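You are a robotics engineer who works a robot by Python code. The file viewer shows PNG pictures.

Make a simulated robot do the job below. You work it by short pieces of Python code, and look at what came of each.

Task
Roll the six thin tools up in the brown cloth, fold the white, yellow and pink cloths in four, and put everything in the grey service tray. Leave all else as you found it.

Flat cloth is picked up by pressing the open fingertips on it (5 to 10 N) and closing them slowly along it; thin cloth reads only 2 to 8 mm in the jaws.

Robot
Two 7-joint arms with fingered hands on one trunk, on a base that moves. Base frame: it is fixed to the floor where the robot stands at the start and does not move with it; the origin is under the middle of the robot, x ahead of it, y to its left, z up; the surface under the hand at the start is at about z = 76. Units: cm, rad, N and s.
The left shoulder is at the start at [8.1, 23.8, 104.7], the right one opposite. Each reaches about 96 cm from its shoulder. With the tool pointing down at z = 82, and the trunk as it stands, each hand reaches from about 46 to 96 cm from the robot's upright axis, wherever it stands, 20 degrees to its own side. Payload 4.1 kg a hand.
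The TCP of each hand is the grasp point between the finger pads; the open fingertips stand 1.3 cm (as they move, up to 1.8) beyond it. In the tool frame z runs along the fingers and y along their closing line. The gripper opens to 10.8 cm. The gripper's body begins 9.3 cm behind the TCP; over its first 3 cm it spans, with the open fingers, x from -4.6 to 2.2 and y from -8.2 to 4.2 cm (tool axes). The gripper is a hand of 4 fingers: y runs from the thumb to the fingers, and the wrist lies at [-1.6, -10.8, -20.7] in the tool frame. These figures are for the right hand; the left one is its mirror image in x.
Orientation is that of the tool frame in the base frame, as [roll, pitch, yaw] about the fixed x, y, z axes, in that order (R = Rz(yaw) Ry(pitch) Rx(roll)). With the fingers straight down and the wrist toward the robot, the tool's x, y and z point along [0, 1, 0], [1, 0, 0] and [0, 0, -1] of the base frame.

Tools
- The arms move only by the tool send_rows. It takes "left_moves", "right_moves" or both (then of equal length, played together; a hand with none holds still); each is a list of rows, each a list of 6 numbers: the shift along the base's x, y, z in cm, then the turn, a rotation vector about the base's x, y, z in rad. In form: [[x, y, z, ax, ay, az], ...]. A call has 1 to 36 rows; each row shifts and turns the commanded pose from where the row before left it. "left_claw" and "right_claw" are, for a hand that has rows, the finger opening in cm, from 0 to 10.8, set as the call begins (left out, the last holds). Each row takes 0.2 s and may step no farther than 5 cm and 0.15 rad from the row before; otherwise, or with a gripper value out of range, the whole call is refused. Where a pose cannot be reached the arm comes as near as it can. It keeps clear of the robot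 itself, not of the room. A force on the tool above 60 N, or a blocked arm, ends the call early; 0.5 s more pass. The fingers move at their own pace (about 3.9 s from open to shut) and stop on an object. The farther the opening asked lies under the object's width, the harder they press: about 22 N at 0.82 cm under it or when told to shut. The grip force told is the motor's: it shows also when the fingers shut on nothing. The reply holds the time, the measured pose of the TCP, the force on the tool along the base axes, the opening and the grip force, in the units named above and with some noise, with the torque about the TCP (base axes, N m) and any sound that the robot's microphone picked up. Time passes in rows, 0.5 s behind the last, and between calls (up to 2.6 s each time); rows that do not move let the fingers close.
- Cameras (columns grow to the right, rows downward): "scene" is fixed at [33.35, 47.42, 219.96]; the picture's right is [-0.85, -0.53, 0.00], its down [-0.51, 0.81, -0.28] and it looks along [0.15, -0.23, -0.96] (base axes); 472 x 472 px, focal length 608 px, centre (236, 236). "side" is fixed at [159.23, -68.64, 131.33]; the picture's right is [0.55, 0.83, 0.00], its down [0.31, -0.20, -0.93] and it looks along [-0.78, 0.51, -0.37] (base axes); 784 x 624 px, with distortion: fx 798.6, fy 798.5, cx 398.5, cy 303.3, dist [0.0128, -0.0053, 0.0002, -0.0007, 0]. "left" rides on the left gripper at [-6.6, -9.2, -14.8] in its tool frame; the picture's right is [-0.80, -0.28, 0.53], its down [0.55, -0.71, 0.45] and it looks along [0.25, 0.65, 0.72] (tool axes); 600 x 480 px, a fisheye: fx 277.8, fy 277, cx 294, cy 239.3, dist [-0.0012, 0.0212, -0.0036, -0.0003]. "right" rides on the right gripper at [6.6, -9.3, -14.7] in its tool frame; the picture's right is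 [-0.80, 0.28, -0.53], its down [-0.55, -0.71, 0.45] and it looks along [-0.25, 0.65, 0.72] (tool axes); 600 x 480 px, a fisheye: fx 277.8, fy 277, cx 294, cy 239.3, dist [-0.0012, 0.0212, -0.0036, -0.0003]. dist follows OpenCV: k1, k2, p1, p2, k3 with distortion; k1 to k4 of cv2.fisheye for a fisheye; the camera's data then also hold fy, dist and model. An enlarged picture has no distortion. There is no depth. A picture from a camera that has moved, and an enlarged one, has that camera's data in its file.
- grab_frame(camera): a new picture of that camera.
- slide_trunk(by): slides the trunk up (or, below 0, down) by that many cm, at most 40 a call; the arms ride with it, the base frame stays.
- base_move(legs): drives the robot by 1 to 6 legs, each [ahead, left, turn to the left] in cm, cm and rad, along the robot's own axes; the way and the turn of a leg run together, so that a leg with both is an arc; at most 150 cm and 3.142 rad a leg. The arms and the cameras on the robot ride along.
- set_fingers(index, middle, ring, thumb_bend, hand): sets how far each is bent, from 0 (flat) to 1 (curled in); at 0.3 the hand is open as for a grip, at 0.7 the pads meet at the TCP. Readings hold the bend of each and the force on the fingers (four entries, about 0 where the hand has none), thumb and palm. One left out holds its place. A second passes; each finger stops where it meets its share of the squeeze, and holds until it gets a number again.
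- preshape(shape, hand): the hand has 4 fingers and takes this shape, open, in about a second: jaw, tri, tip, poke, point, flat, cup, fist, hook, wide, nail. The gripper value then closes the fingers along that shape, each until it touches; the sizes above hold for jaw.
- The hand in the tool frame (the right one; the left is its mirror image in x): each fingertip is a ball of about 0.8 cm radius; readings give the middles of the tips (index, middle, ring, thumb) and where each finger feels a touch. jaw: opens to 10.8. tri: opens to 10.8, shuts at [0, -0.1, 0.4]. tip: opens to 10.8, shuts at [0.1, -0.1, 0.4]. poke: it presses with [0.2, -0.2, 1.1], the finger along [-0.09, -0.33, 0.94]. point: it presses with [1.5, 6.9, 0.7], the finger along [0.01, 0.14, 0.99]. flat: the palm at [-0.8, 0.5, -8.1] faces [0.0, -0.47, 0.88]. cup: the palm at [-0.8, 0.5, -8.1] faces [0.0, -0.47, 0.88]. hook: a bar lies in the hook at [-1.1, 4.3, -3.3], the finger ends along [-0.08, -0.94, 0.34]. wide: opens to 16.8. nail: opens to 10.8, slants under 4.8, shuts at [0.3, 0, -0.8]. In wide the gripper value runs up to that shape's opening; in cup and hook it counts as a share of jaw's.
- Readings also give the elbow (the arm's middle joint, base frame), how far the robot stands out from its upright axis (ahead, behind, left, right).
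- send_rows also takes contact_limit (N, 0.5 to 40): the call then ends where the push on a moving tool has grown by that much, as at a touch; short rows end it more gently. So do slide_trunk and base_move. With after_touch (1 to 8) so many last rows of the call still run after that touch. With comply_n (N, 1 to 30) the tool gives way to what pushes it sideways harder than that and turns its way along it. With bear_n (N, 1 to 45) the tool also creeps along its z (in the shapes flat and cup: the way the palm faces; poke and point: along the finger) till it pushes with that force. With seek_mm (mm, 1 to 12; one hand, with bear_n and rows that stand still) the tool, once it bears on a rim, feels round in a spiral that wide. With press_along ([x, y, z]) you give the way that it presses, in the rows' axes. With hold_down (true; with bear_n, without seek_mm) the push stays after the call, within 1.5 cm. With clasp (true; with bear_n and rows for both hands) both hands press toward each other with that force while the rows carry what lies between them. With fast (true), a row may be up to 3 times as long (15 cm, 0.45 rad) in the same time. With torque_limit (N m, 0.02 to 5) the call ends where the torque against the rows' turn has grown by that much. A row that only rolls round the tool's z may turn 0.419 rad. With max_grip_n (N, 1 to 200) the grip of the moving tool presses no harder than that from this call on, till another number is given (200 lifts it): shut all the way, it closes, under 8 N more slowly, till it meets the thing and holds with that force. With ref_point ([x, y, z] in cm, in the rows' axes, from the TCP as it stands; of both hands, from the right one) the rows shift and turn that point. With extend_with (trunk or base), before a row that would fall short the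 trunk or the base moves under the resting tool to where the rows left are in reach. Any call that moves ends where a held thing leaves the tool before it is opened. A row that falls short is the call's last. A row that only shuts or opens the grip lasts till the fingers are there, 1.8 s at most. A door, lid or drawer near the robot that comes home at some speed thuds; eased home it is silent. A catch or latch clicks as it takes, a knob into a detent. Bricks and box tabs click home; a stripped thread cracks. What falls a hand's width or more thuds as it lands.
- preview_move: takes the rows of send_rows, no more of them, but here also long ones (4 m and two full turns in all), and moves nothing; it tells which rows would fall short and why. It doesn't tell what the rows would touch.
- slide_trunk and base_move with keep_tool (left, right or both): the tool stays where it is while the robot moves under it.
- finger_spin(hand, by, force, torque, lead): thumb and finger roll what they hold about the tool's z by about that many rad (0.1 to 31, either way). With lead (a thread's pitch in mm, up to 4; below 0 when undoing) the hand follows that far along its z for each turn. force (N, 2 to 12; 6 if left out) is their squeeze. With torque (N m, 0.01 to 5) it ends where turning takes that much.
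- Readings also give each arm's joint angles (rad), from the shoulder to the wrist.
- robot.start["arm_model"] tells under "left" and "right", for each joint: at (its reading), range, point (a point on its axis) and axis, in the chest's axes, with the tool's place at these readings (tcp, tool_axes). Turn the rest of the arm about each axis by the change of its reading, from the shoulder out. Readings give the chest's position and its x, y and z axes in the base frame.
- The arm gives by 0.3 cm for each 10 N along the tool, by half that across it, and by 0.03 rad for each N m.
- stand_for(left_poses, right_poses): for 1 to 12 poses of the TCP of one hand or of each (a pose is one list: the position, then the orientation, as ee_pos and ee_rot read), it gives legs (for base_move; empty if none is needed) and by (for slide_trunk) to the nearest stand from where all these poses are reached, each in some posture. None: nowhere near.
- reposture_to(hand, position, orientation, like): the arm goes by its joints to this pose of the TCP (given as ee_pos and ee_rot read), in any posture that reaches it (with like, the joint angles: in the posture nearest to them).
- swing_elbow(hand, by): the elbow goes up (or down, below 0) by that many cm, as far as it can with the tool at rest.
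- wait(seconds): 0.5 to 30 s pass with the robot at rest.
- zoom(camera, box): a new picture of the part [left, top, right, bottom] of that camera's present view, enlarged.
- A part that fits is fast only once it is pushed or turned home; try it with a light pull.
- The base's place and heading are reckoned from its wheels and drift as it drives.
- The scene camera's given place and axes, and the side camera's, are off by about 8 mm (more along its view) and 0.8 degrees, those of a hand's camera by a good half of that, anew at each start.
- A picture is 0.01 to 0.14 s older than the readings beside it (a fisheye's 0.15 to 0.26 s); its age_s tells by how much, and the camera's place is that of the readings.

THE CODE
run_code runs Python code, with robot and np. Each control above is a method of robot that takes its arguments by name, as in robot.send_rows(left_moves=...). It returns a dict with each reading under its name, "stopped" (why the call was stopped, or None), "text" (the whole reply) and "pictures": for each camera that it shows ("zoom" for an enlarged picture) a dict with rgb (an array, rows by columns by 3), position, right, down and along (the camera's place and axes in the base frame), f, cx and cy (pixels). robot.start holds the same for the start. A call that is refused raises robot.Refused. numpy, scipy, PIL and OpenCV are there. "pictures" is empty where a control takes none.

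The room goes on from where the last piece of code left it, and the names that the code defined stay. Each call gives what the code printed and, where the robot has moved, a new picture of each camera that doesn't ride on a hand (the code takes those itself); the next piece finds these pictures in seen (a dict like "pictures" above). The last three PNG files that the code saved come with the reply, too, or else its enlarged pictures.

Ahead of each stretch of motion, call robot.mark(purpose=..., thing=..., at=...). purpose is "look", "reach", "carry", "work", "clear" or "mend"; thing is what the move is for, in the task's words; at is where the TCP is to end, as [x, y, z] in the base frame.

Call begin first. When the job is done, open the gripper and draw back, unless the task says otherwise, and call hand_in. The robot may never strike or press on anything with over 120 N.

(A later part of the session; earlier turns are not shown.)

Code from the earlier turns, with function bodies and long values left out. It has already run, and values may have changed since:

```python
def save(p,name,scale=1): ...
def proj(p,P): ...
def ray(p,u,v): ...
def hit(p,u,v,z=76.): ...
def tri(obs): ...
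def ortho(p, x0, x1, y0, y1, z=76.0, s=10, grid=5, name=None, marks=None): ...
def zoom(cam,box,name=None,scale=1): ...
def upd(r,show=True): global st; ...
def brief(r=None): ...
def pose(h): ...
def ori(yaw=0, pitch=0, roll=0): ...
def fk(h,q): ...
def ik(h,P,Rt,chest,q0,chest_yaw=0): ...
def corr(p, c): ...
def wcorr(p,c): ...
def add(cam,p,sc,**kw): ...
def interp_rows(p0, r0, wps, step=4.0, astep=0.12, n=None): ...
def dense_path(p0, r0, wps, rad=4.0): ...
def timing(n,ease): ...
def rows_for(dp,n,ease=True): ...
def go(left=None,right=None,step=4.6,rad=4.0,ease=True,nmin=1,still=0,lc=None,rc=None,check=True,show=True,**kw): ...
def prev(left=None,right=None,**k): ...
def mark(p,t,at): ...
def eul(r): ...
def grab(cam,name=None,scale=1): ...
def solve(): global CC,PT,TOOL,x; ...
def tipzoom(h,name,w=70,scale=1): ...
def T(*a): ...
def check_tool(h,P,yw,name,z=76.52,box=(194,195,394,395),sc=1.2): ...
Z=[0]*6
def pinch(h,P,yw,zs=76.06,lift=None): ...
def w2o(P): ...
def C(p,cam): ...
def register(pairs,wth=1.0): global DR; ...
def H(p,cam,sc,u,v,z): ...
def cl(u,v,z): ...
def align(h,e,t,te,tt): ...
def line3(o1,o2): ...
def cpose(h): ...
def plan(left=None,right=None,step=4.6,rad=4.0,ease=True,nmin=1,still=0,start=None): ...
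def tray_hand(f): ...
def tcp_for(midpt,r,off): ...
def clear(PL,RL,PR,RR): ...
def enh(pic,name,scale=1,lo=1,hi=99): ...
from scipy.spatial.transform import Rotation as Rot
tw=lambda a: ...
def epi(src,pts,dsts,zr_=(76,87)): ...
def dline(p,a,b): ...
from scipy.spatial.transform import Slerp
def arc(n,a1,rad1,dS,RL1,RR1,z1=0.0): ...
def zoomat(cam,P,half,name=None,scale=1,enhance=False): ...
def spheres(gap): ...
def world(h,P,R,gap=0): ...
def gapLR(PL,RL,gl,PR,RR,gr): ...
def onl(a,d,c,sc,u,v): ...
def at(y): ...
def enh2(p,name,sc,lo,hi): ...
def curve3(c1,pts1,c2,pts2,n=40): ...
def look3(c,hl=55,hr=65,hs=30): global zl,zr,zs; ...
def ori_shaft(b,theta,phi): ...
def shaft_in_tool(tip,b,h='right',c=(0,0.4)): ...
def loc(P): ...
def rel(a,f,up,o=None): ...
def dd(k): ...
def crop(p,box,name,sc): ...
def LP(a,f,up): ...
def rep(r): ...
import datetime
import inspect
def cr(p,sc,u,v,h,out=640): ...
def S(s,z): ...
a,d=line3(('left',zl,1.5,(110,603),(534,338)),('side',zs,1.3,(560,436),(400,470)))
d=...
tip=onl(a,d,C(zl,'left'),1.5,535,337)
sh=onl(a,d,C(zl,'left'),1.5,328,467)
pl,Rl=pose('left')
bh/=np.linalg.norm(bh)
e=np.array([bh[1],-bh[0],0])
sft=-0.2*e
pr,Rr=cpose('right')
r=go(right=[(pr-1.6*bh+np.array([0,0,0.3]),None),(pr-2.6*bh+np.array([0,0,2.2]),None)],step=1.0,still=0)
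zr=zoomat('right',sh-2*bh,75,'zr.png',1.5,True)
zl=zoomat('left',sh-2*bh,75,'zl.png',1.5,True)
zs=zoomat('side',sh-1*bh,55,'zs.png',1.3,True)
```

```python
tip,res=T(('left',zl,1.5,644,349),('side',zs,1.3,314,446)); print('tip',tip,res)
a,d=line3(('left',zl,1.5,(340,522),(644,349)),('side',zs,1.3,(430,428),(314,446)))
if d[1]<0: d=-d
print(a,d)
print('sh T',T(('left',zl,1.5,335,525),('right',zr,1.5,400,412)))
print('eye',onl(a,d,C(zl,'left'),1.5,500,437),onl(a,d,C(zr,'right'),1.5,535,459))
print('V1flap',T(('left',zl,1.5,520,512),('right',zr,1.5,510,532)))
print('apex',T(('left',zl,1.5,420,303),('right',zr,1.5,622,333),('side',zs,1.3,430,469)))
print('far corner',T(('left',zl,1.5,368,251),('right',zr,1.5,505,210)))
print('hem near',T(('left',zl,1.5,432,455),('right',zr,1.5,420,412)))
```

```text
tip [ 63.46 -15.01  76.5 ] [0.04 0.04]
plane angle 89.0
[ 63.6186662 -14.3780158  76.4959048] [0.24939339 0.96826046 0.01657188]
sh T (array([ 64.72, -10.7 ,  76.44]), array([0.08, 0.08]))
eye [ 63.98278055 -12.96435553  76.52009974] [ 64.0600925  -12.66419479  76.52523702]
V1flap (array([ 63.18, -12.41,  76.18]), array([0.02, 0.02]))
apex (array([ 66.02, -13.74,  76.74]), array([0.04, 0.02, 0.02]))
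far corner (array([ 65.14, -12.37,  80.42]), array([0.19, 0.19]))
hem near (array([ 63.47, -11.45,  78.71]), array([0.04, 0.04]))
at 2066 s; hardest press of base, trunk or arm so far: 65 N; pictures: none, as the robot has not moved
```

```python
b=d; bh=np.array([d[0],d[1],0]); bh/=np.linalg.norm(bh); e=np.array([bh[1],-bh[0],0])
pl,Rl=pose('left')
Pw=np.array([65.45,-13.2,76.2])
for yw,pt,rl in [(62,-8,0),(62,-14,0),(55,-8,0),(55,-8,10),(70,-10,0),(45,-5,15)]:
    R_=ori(yw,pt,rl); P_=Pw-R_.apply([0.25,0,0])
    print(yw,pt,rl,gapLR(pl,Rl,0.7,P_,R_,3.0),gapLR(pl,Rl,0.7,P_+np.array([0,0,4.5]),R_,3.0))
R_=ori(60,-10,0)
pr,Rr=cpose('right')
print(prev(right=[(np.array([64.6,-17.2,81.0]),Slerp([0,1],Rot.concatenate([Rr,R_]))(0.6)),(Pw+np.array([-0.2,-0.5,4.3]),R_),(Pw,R_)]) if False else '')
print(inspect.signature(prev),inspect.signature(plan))
```

```text
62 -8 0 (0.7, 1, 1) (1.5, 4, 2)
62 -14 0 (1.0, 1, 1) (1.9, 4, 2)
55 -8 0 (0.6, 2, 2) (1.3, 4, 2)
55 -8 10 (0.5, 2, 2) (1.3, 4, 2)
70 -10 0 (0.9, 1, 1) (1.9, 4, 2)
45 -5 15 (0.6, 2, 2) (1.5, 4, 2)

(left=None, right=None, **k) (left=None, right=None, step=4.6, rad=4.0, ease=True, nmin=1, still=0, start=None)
at 2066 s; hardest press of base, trunk or arm so far: 65 N; pictures: none, as the robot has not moved
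```

```python
R_=ori(60,-11,0)
Pg=Pw-R_.apply([0.25,0,0]); Pg[2]=76.45
Rm=Slerp([0,1],Rot.concatenate([Rr,R_]))
W=[(np.array([64.3,-17.0,80.3]),Rm(0.35)),(np.array([64.9,-16.3,81.5]),Rm(0.8)),(Pg+np.array([-0.2,-0.5,4.3]),R_)]
for P_,Q_ in W: print(gapLR(pl,Rl,0.7,P_,Q_,3.0))
mark('mend','silver tool',Pg)
r=go(right=W+[(Pg+np.array([0,0,0.4]),R_)],step=1.6,rc=3.0,still=0)
zr=zoomat('right',Pw,75,'zr.png',1.3,True)
zl=zoomat('left',Pw,85,'zl.png',1.5,True)
zs=zoomat('side',Pw,55,'zs.png',1.3,True)
```

```text
(7.0, 2, 1)
(4.8, 4, 2)
(2.1, 4, 2)
t=2071.7 stopped=None
 L p=[65.76, -6.75, 76.9] r=[-3.089, 0.244, 1.215] F=[1.5, 2.9, 18.6] gap=0.62 g=22.3 elb=[41.2, 32.2, 96.9]
 R p=[65.64, -13.33, 76.95] r=[2.948, -0.007, 2.614] F=[1.2, -2.4, 1.3] gap=2.98 g=0.1 elb=[40.6, -48.4, 112.8]
at 2074 s; hardest press of base, trunk or arm so far: 65 N; pictures: scene, side, zr.png, zl.png, zs.png
```

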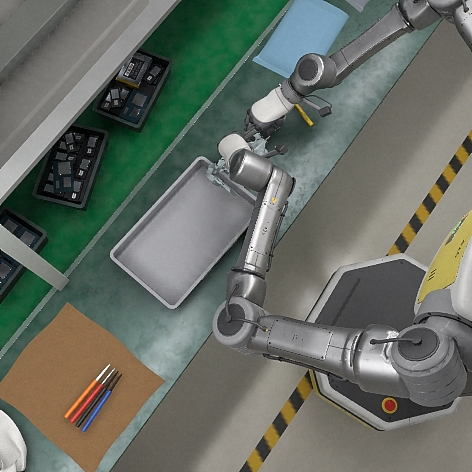

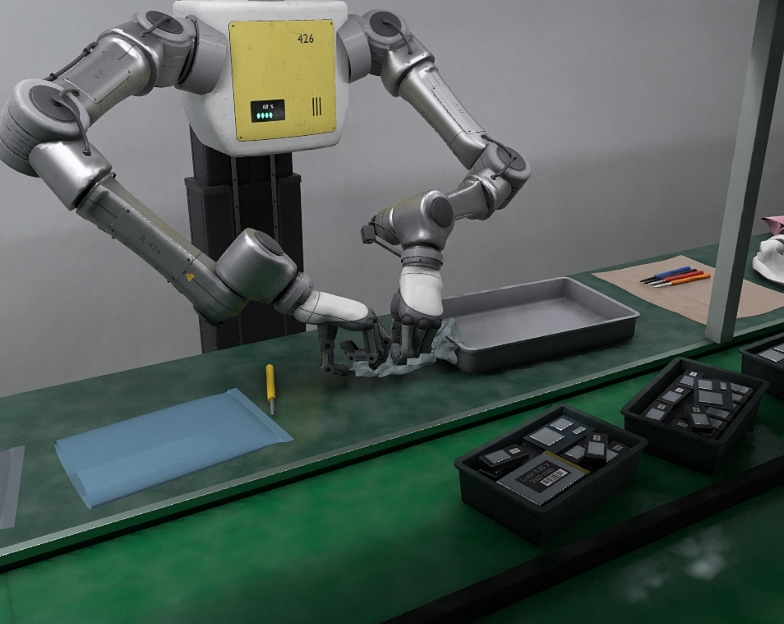

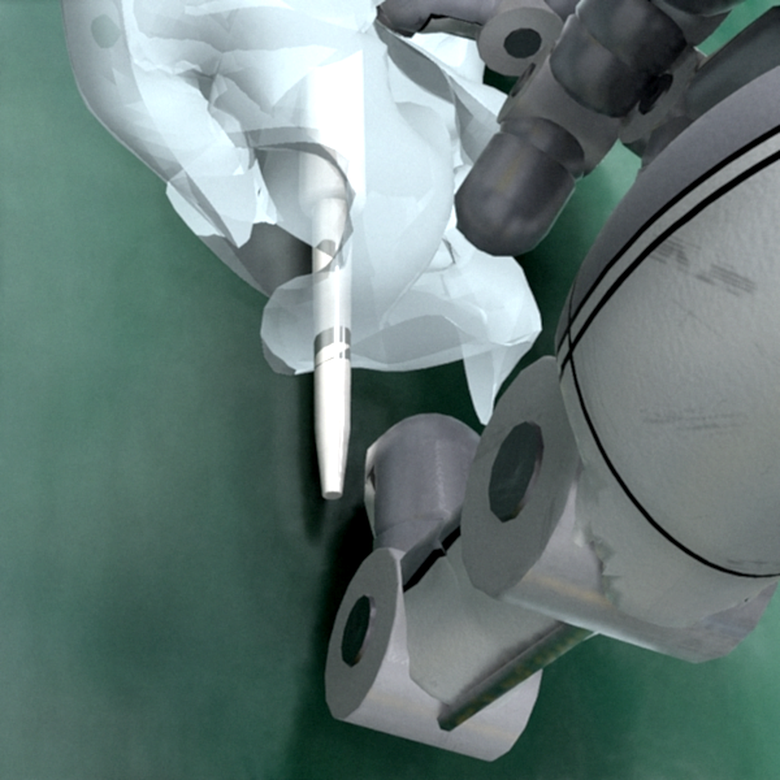

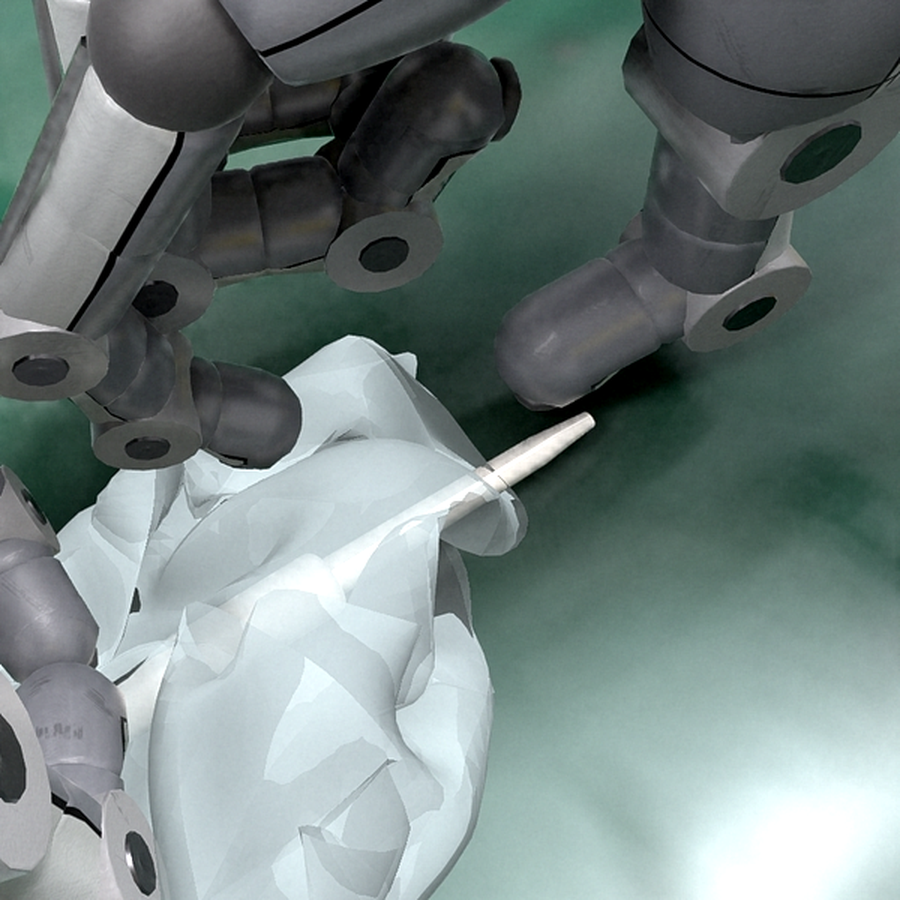

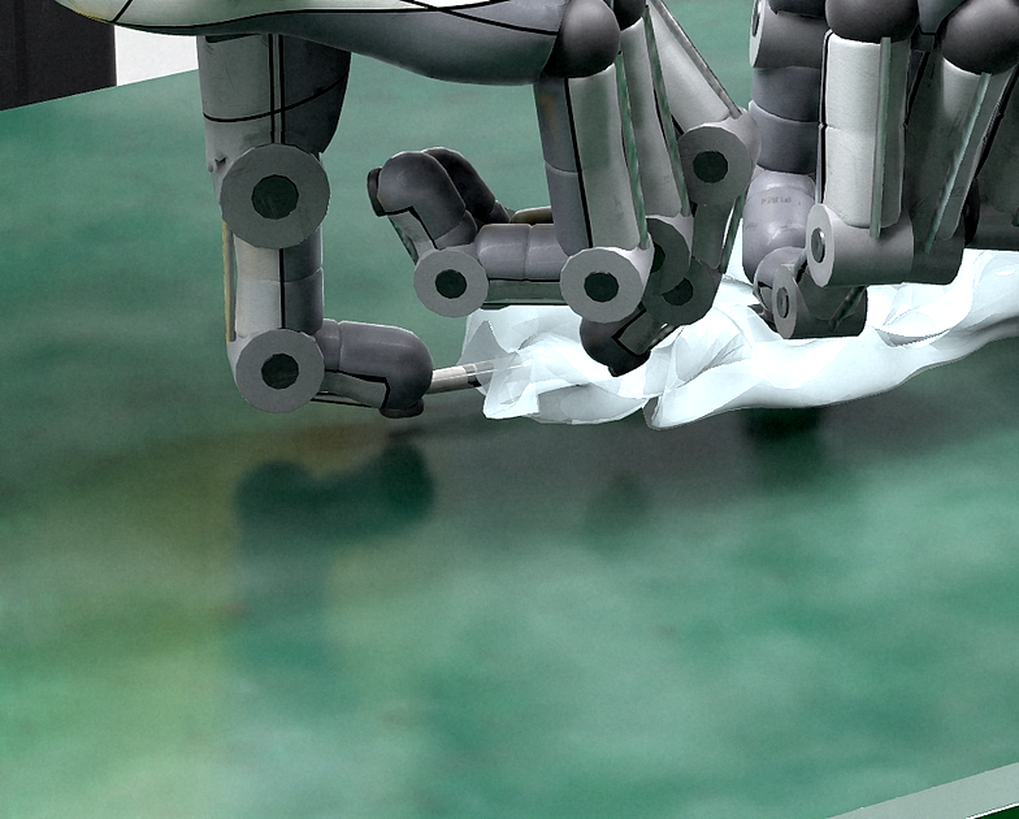

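```python
R_=ori(60,-5,0)
Pg=np.array([65.5,-13.25,76.35])
r=go(right=[(Pg,R_)],step=0.5,still=0,show=True)
r=robot.send_rows(right_moves=[Z]*5,right_claw=0,max_grip_n=40,bear_n=4,press_along=[0,0,-1]); upd(r,True)
print(r['right_finger forces'],r['right_fingertips'],r['right_touch'])
zr=zoomat('right',Pw,75,'zr.png',1.3,True)
zl=zoomat('left',Pw,85,'zl.png',1.5,True)
zs=zoomat('side',Pw,55,'zs.png',1.3,True)
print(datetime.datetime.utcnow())
```

```text
t=2077.3 stopped=None
 L p=[65.76, -6.73, 76.89] r=[-3.091, 0.244, 1.215] F=[1.5, 3.4, 17.8] gap=0.54 g=22.0 elb=[41.2, 32.2, 96.9]
 R p=[65.54, -13.29, 76.52] r=[3.049, 0.007, 2.617] F=[2.6, -2.6, 3.9] gap=3.04 g=0.1 elb=[43.3, -46.0, 116.4]
t=2080.4 stopped=None
 L p=[65.79, -6.73, 76.88] r=[-3.091, 0.244, 1.216] F=[2.2, 2.5, 16.9] gap=0.51 g=22.1 elb=[41.2, 32.3, 96.9]
 R p=[65.51, -13.23, 76.53] r=[3.049, 0.007, 2.619] F=[1.9, -2.3, 3.8] gap=0.34 g=22.1 elb=[43.3, -45.9, 116.4]
Traceback (most recent call last):
  File "code459", line 5, in <module>
    print(r['right_finger forces'],r['right_fingertips'],r['right_touch'])
                                                         ~^^^^^^^^^^^^^^^
KeyError: 'right_touch'
at 2080 s; hardest press of base, trunk or arm so far: 65 N; pictures: scene, side
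```

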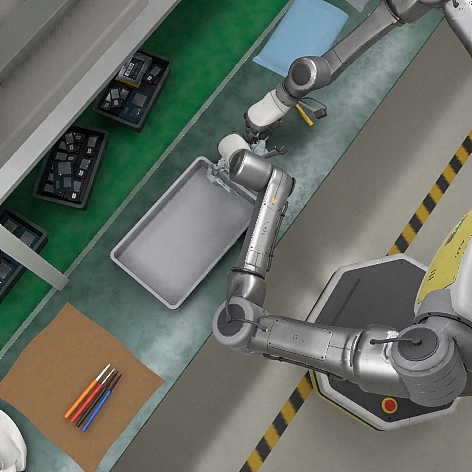

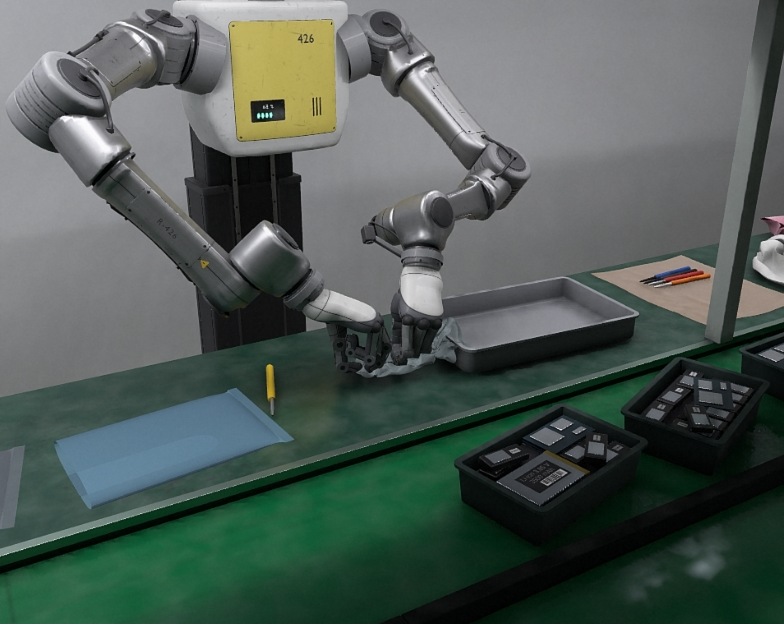

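```python
pr,Rr=cpose('right')
zr0=zoomat('right',Pw-1*e,75,'zr0.png',1.0,True)
r=go(right=[(pr-3.0*bh+np.array([0,0,0.3]),None)],step=0.6,still=0,show=True)
Pv=Pw-1.5*bh-1*e
zr=zoomat('right',Pv,75,'zr.png',1.3,True)
zl=zoomat('left',Pv,85,'zl.png',1.5,True)
```

```text
t=2085.6 stopped=None
 L p=[65.64, -7.05, 76.9] r=[-3.093, 0.248, 1.211] F=[-0.1, -6.3, 17.2] gap=0.17 g=21.7 elb=[41.2, 32.1, 96.8]
 R p=[64.71, -15.65, 76.81] r=[3.049, 0.005, 2.623] F=[3.7, 12.1, 1.6] gap=0.18 g=21.8 elb=[41.8, -47.8, 116.6]
at 2087 s; hardest press of base, trunk or arm so far: 65 N; pictures: scene, side, zr0.png, zr.png, zl.png
```

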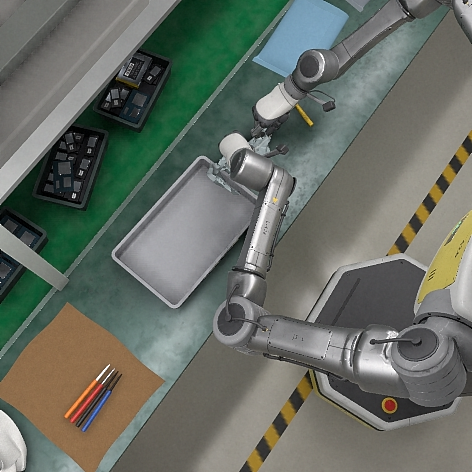

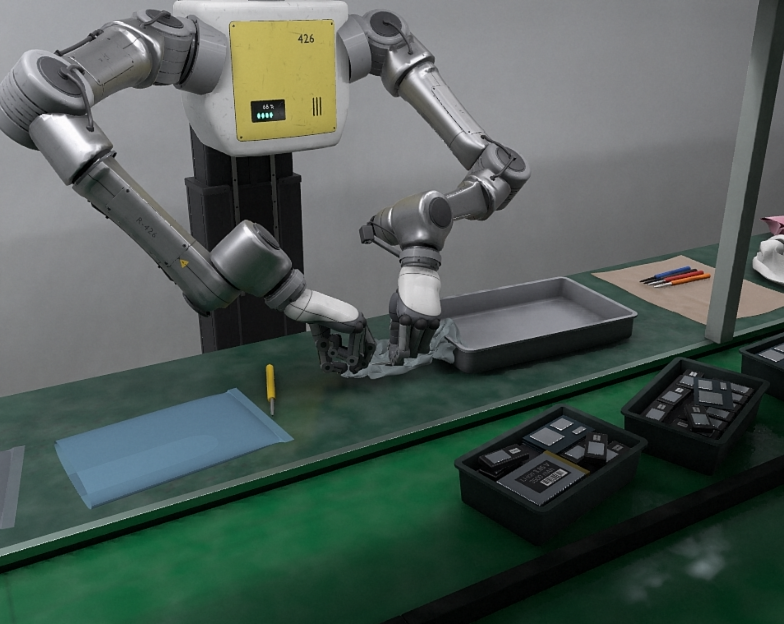

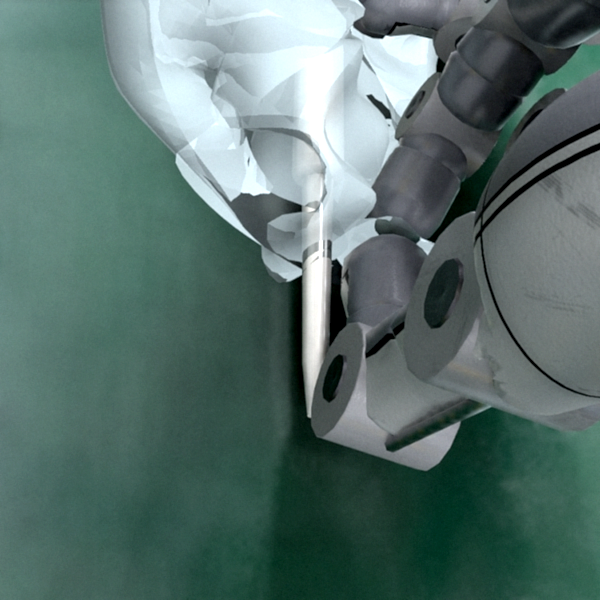

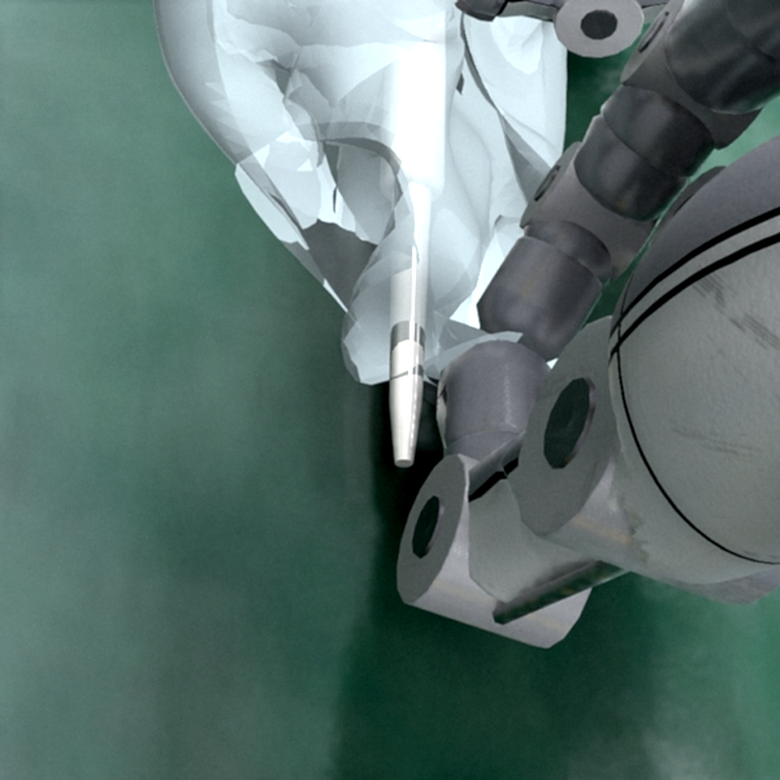

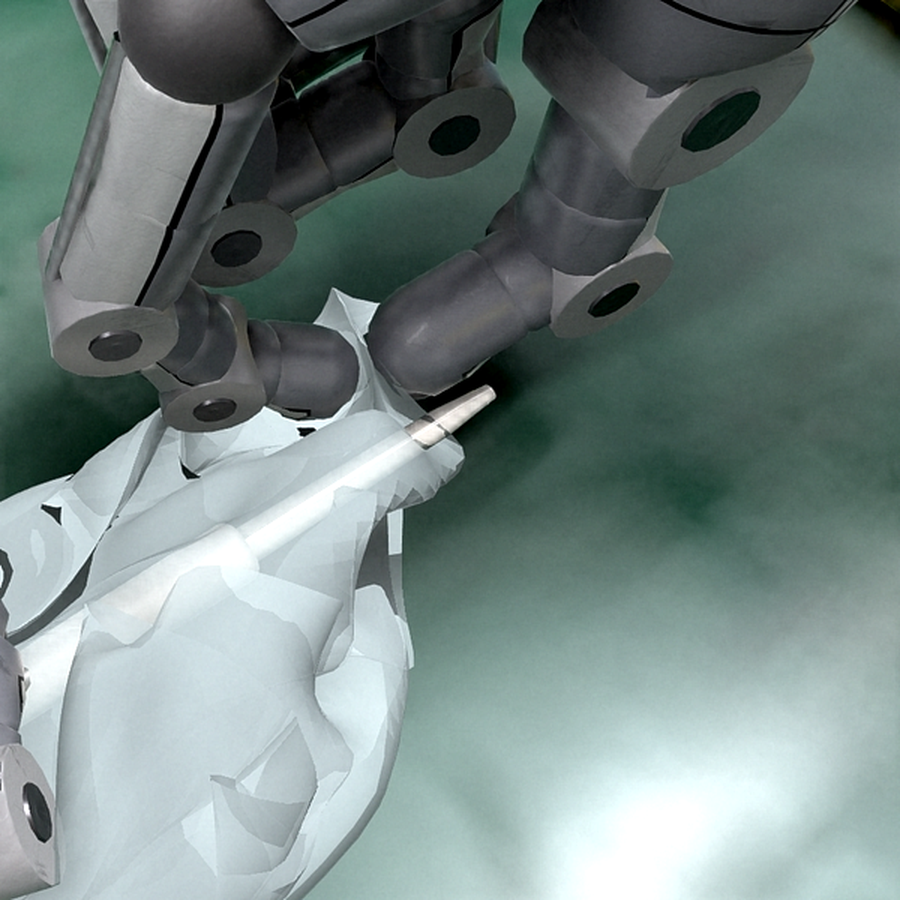

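```python
print('tip',T(('left',zl,1.5,491,392),('right',zr,1.3,403,463)))
print('sh',T(('left',zl,1.5,243,548),('right',zr,1.3,420,183)))
print('eye',T(('left',zl,1.5,442,424),('right',zr,1.3,405,374)),T(('left',zl,1.5,415,436),('right',zr,1.3,407,335)))
print('V1',T(('left',zl,1.5,465,455),('right',zr,1.3,360,383)))
from PIL import Image
Image.fromarray(np.hstack([cr(zl,1.5,420,450,120,700),cr(zr,1.3,410,350,130,700)])).save('c.png')
print(r['left_finger forces'])
```

```text
tip (array([ 63.48, -16.03,  76.57]), array([0.02, 0.02]))
sh (array([ 64.43, -11.51,  76.75]), array([0.08, 0.08]))
eye (array([ 63.48, -14.91,  76.98]), array([0.01, 0.01])) (array([ 63.53, -14.4 ,  77.16]), array([0.02, 0.02]))
V1 (array([ 63.03, -14.89,  76.55]), array([0., 0.]))
[0.1, 0.0, 0.1, 0.0, 6.5, 0.0]
at 2087 s; hardest press of base, trunk or arm so far: 65 N; pictures: c.png
```

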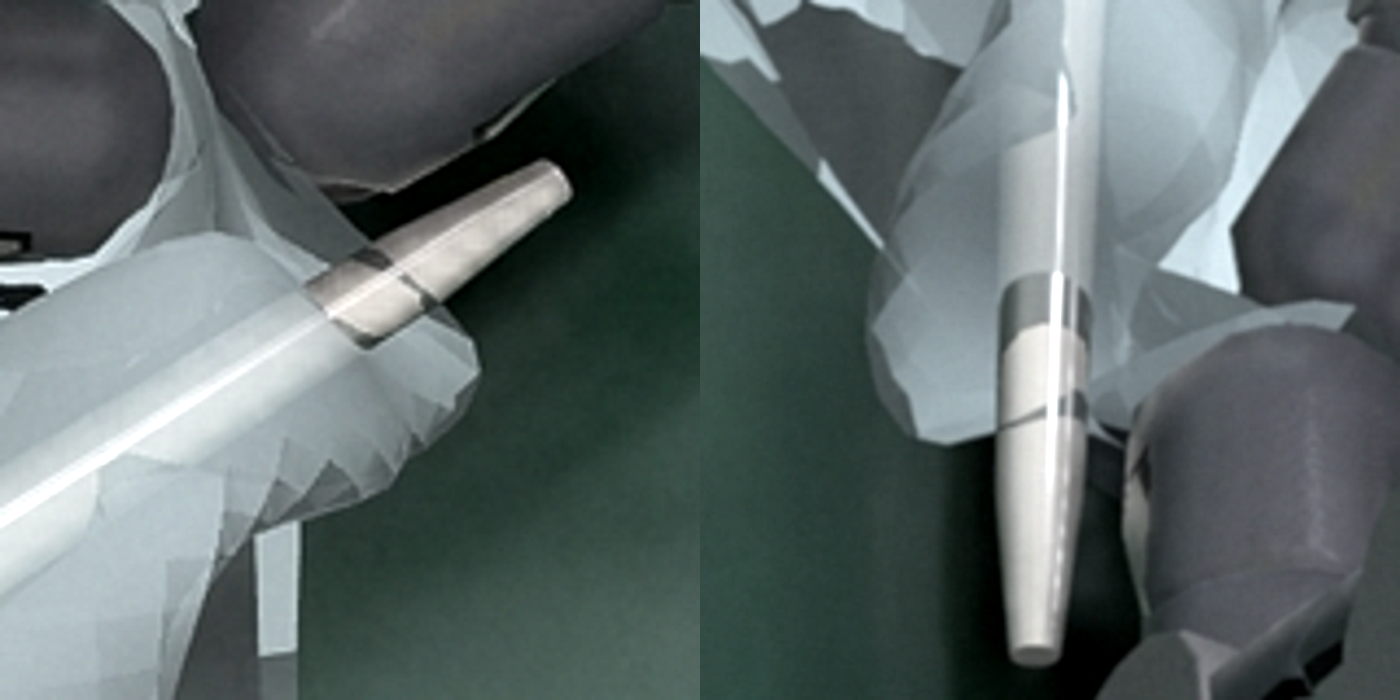

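```python
dn=[0,0,-0.3,0,0,0]
r=robot.send_rows(left_moves=[dn,dn,dn]); upd(r,True)
v=-0.4*bh+0.1*e; w=0.12*bh
rr=[[v[0],v[1],0,0,0,0]]*3; ll=[[w[0],w[1],0,0,0,0]]*3
r=robot.send_rows(left_moves=ll,right_moves=rr); upd(r,True)
Pv=np.array([63.6,-15.5,76.7])
zr=zoomat('right',Pv,55,'zr.png',1.2,True)
zl=zoomat('left',Pv,55,'zl.png',1.2,True)
```

```text
t=2090.3 stopped=None
 L p=[65.68, -7.07, 76.7] r=[-3.098, 0.246, 1.209] F=[0.4, -5.7, 32.2] gap=0.53 g=7.0 elb=[41.1, 32.0, 96.7]
 R p=[64.64, -15.85, 76.8] r=[3.051, 0.007, 2.623] F=[2.1, 7.3, 1.0] gap=0.22 g=21.4 elb=[41.8, -47.9, 116.6]
t=2091.4 stopped=None
 L p=[65.69, -6.99, 76.7] r=[-3.099, 0.249, 1.206] F=[-2.0, -11.0, 29.9] gap=0.62 g=4.9 elb=[41.1, 32.1, 96.7]
 R p=[64.65, -16.64, 76.82] r=[3.049, 0.003, 2.626] F=[3.0, 17.9, 0.0] gap=0.19 g=22.4 elb=[41.3, -48.4, 116.4]
at 2092 s; hardest press of base, trunk or arm so far: 65 N; pictures: scene, side, zr.png, zl.png
```

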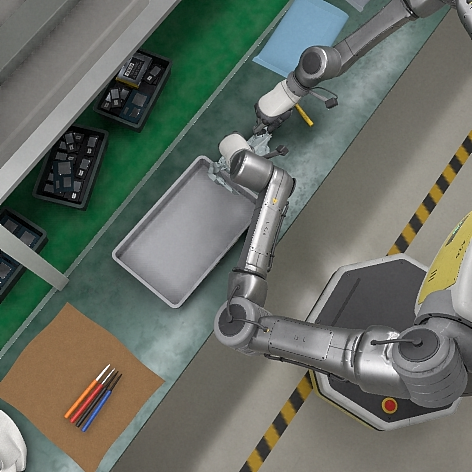

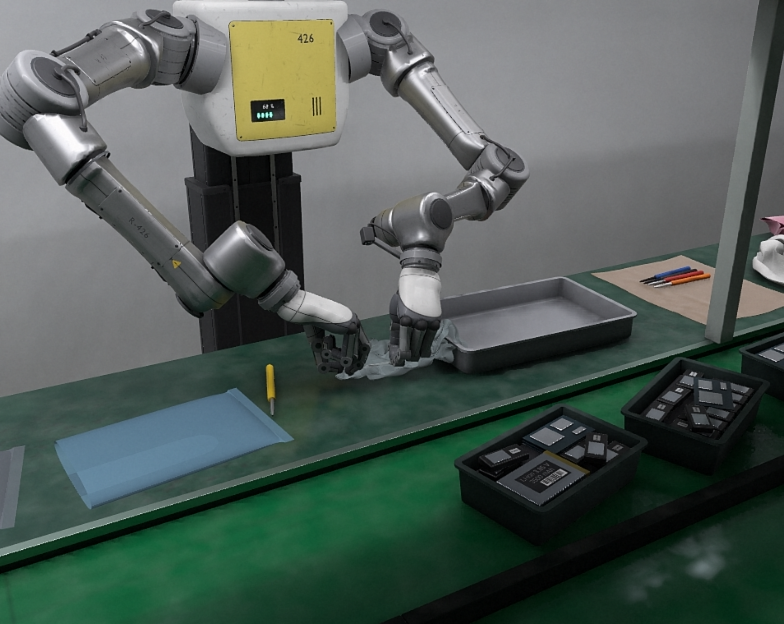

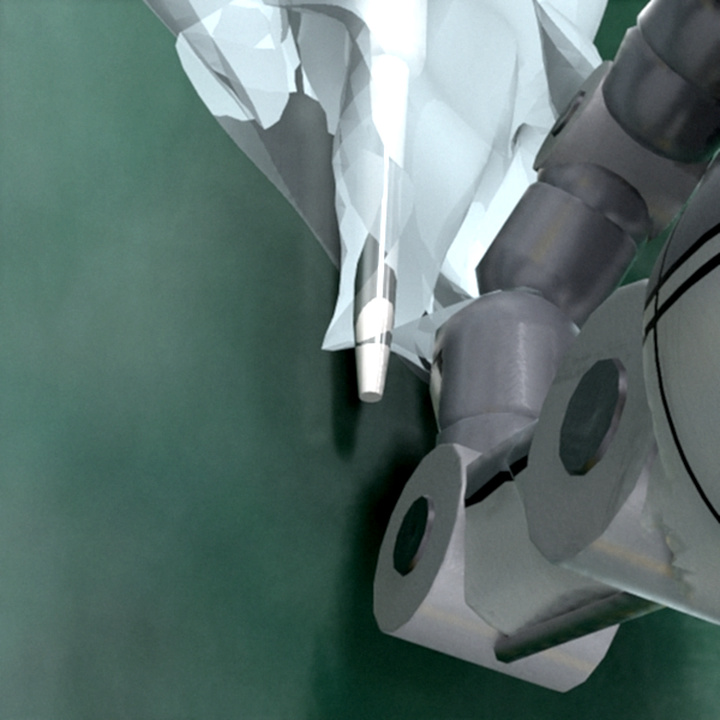

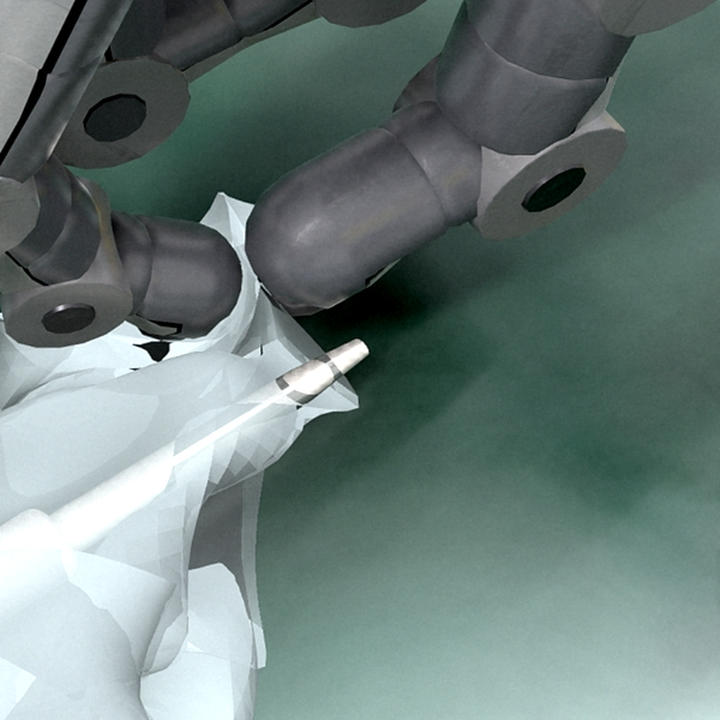

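```python
print('tip',T(('left',zl,1.2,364,347),('right',zr,1.2,371,398)),'V1',T(('left',zl,1.2,358,406),('right',zr,1.2,323,348)))
v=-0.33*bh+0.08*e; w=0.08*bh
rr=[[v[0],v[1],0,0,0,0]]*3; ll=[[w[0],w[1],-0.08,0,0,0]]*3
r=robot.send_rows(left_moves=ll,right_moves=rr); upd(r,True)
Pv=np.array([63.6,-16,76.7])
zr=zoomat('right',Pv,55,'zr.png',1.2,True)
zl=zoomat('left',Pv,55,'zl.png',1.2,True)
```

```text
tip (array([ 63.53, -16.07,  76.59]), array([0.04, 0.04])) V1 (array([ 63.12, -15.43,  76.4 ]), array([0.05, 0.05]))
t=2096.0 stopped=None
 L p=[65.73, -6.89, 76.7] r=[-3.1, 0.249, 1.204] F=[-4.9, -15.0, 34.5] gap=0.6 g=5.0 elb=[41.1, 32.2, 96.7]
 R p=[64.6, -17.55, 76.82] r=[3.049, 0.002, 2.627] F=[2.7, 20.5, -1.2] gap=0.12 g=21.9 elb=[40.9, -48.9, 116.4]
at 2097 s; hardest press of base, trunk or arm so far: 65 N; pictures: scene, side, zr.png, zl.png
```

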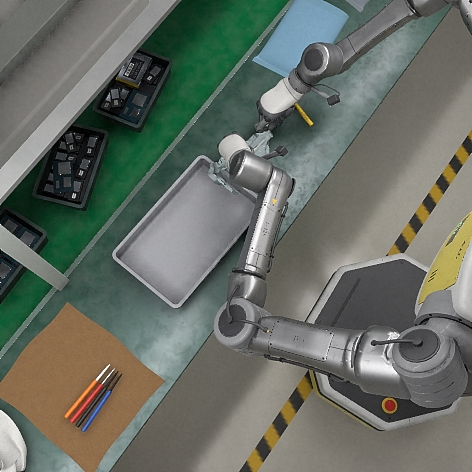

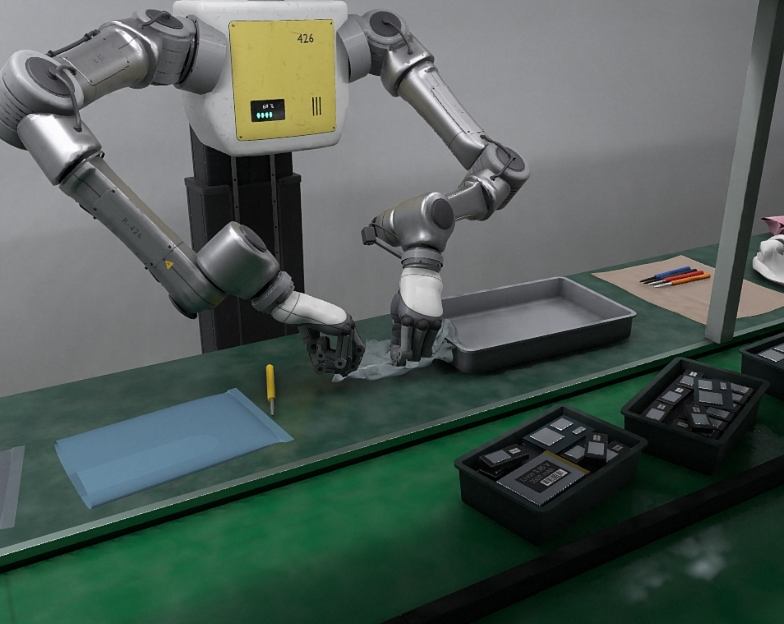

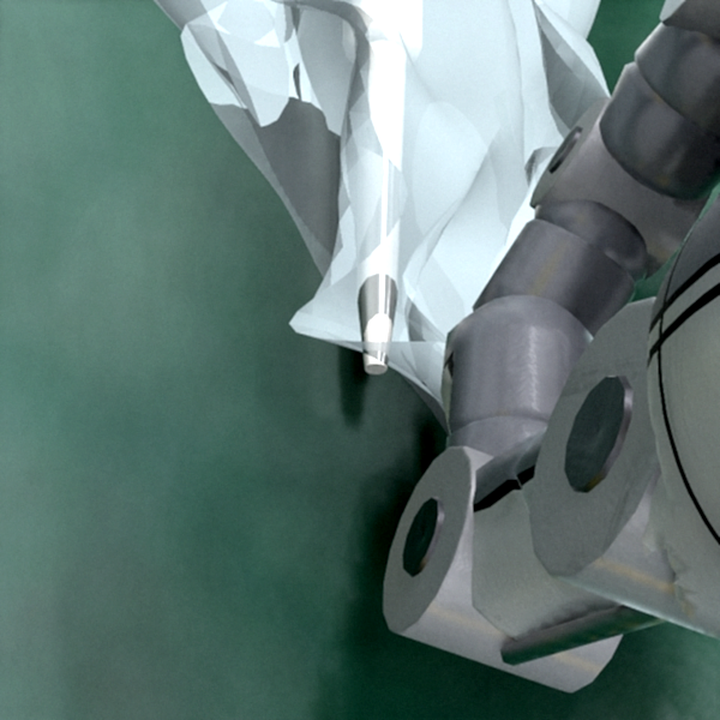

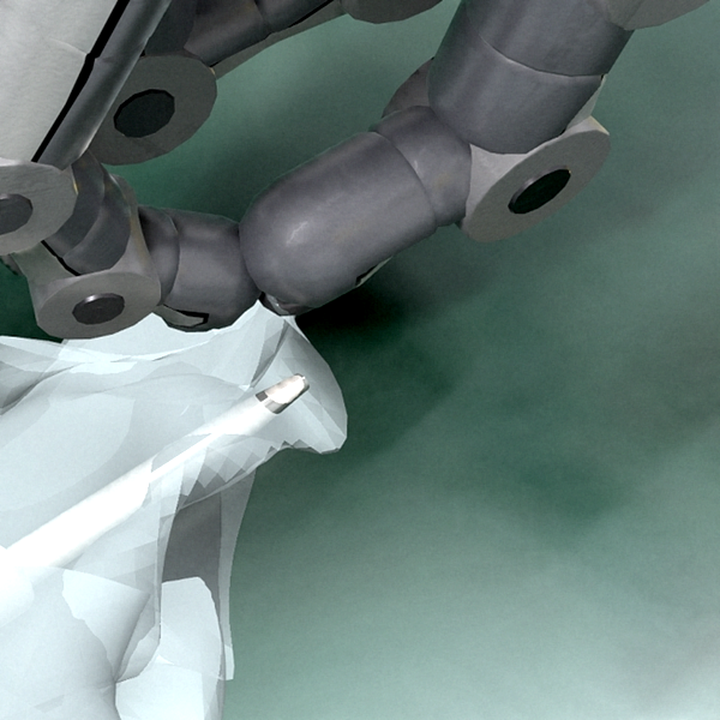

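```python
print('tip',T(('left',zl,1.2,305,383),('right',zr,1.2,375,369)),'V1',T(('left',zl,1.2,340,452),('right',zr,1.2,290,325)))
rr=[[0,0,0.6,0,0,0],[0,0.05,0.7,0,0,0],[0.02,0.15,0.7,0,0,0]]
r=robot.send_rows(right_moves=rr); upd(r,True)
Pv=np.array([63.6,-15.5,77.3])
zr=zoomat('right',Pv,65,'zr.png',1.3,True)
zl=zoomat('left',Pv,65,'zl.png',1.3,True)
zs=zoomat('side',Pv,45,'zs.png',1.2,True)
```

```text
tip (array([ 63.87, -16.02,  76.31]), array([0.02, 0.02])) V1 (array([ 62.94, -15.5 ,  76.16]), array([0.03, 0.03]))
t=2100.6 stopped=None
 L p=[65.84, -6.79, 76.77] r=[-3.102, 0.248, 1.205] F=[-3.1, -10.8, 36.3] gap=0.69 g=9.2 elb=[41.1, 32.2, 96.7]
 R p=[64.61, -17.59, 78.36] r=[3.06, 0.003, 2.626] F=[2.1, 15.8, -11.3] gap=0.03 g=22.3 elb=[41.1, -48.9, 118.2]
at 2103 s; hardest press of base, trunk or arm so far: 65 N; pictures: scene, side, zr.png, zl.png, zs.png
```

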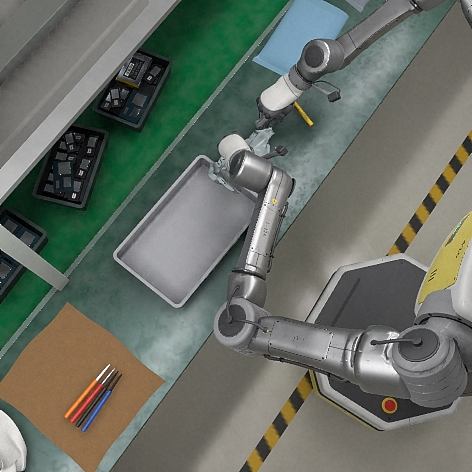

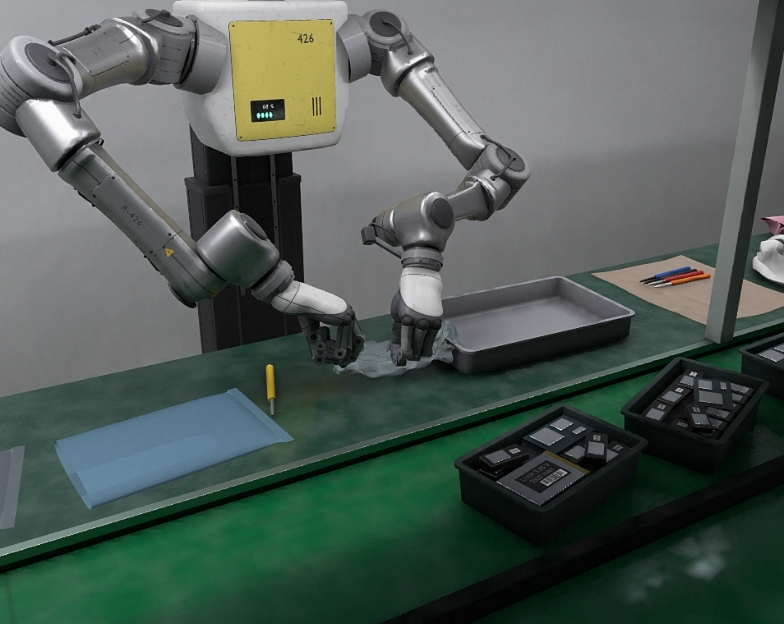

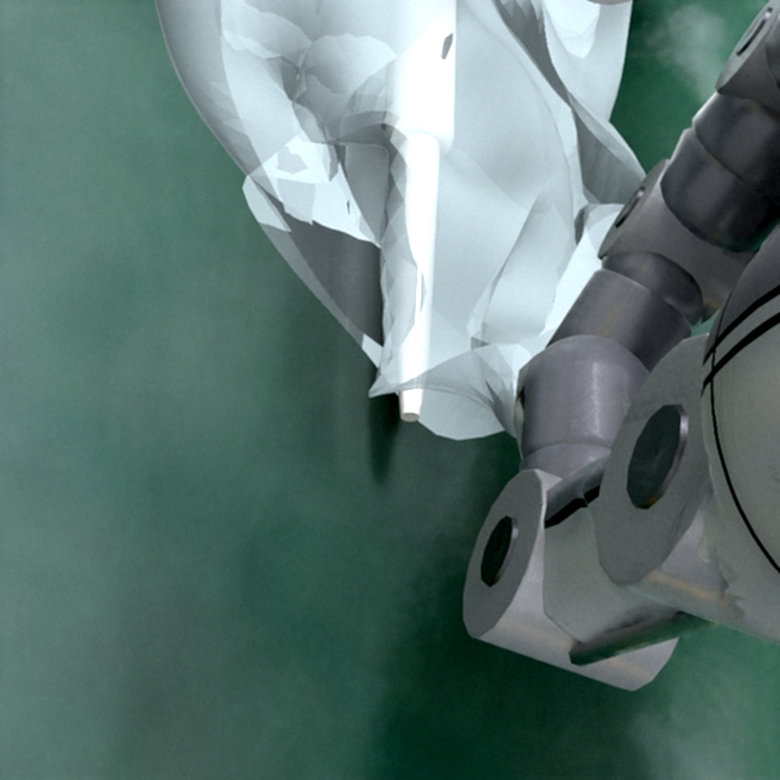

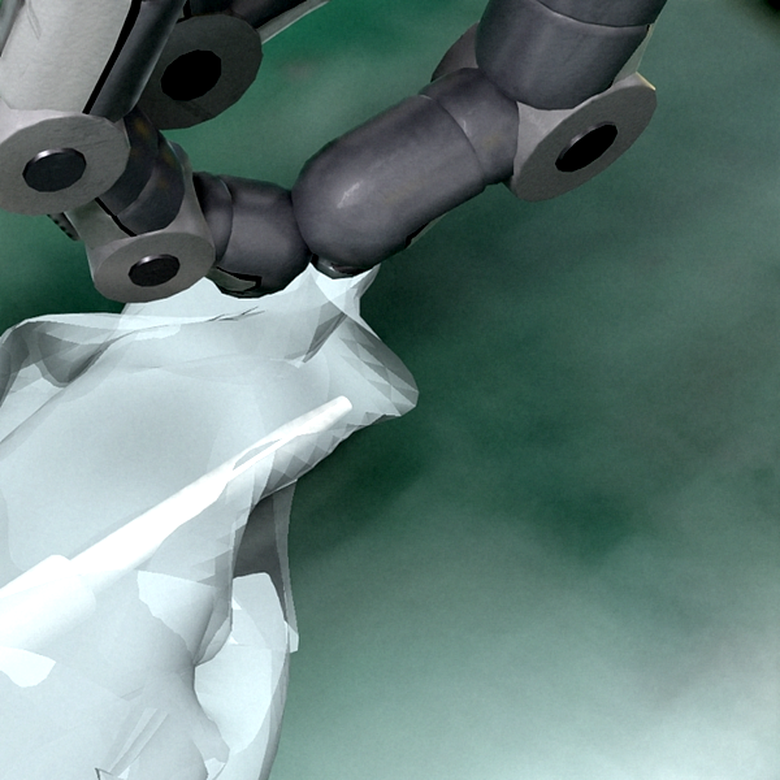

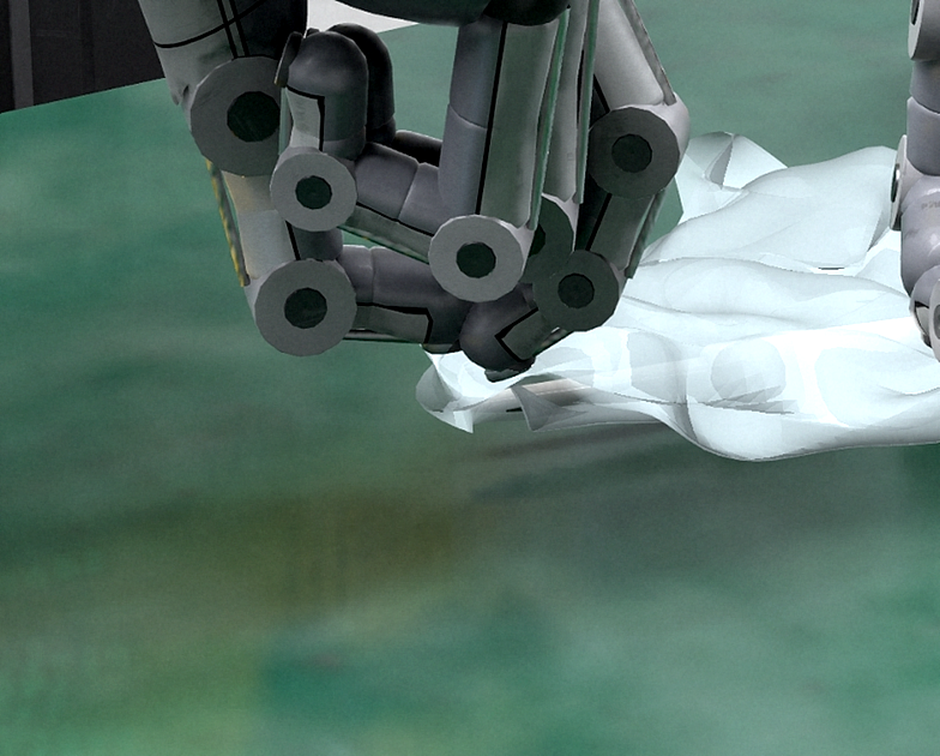

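```python
print('tip',T(('left',zl,1.3,349,402),('right',zr,1.3,410,417)))
print('sh',T(('left',zl,1.3,82,580),('right',zr,1.3,425,135)))
for nm,(u1,v1) in {'V1':(371,396),'front':(465,439),'f2':(430,432),'hem':(430,375)}.items():
    for (u2,v2) in [(418,403),(405,414),(352,428),(410,375),(375,268),(260,497)]:
        P_,res=T(('right',zr,1.3,u1,v1),('left',zl,1.3,u2,v2))
        if res.max()<0.12: print(nm,'L',(u2,v2),P_,res)
    for (u2,v2) in [(473,432),(417,392),(528,430),(425,352)]:
        P_,res=T(('right',zr,1.3,u1,v1),('side',zs,1.2,u2,v2))
        if res.max()<0.15: print(nm,'S',(u2,v2),P_,res)
for (u1,v1) in [(418,403),(375,268)]:
    for (u2,v2) in [(473,432),(417,392),(528,430)]:
        print((u1,v1),(u2,v2),T(('left',zl,1.3,u1,v1),('side',zs,1.2,u2,v2)))
Image.fromarray(np.hstack([cr(zl,1.3,340,400,130,640),cr(zr,1.3,430,370,110,640),cr(zs,1.2,510,390,110,640)])).save('c.png')
print(r['left_finger forces'])
```

```text
tip (array([ 63.75, -15.89,  76.9 ]), array([0.06, 0.06]))
sh (array([ 64.6 , -11.38,  76.98]), array([0.1, 0.1]))
V1 L (418, 403) [ 62.8  -15.99  77.57] [0.06 0.06]
V1 L (405, 414) [ 62.91 -15.89  77.37] [0.08 0.08]
V1 L (352, 428) [ 63.39 -15.58  76.78] [0.03 0.03]
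V1 L (260, 497) [ 64.34 -14.73  75.13] [0.02 0.02]
V1 S (473, 432) [ 63.57 -15.5   76.34] [0.13 0.13]
V1 S (425, 352) [ 62.78 -16.1   77.7 ] [0.04 0.04]
front S (473, 432) [ 64.61 -16.15  76.89] [0.02 0.02]
front S (425, 352) [ 63.75 -16.69  78.19] [0.06 0.06]
f2 S (473, 432) [ 64.24 -15.97  76.67] [0.01 0.01]
f2 S (425, 352) [ 63.4  -16.53  78.  ] [0.08 0.08]
hem S (528, 430) [ 64.49 -15.02  76.53] [0.03 0.03]
(418, 403) (473, 432) (array([ 63.39, -16.11,  76.5 ]), array([0.55, 0.55]))
(418, 403) (417, 392) (array([ 62.93, -16.35,  77.  ]), array([0.04, 0.04]))
(418, 403) (528, 430) (array([ 63.57, -15.6 ,  76.62]), array([1.02, 1.02]))
(375, 268) (473, 432) (array([ 64.92, -17.02,  77.44]), array([0.63, 0.63]))
(375, 268) (417, 392) (array([ 64.44, -17.24,  77.9 ]), array([0.06, 0.06]))
(375, 268) (528, 430) (array([ 65.08, -16.5 ,  77.55]), array([1.09, 1.09]))
[0.0, 0.1, 0.0, 0.0, 15.0, 0.0]
at 2103 s; hardest press of base, trunk or arm so far: 65 N; pictures: c.png
```

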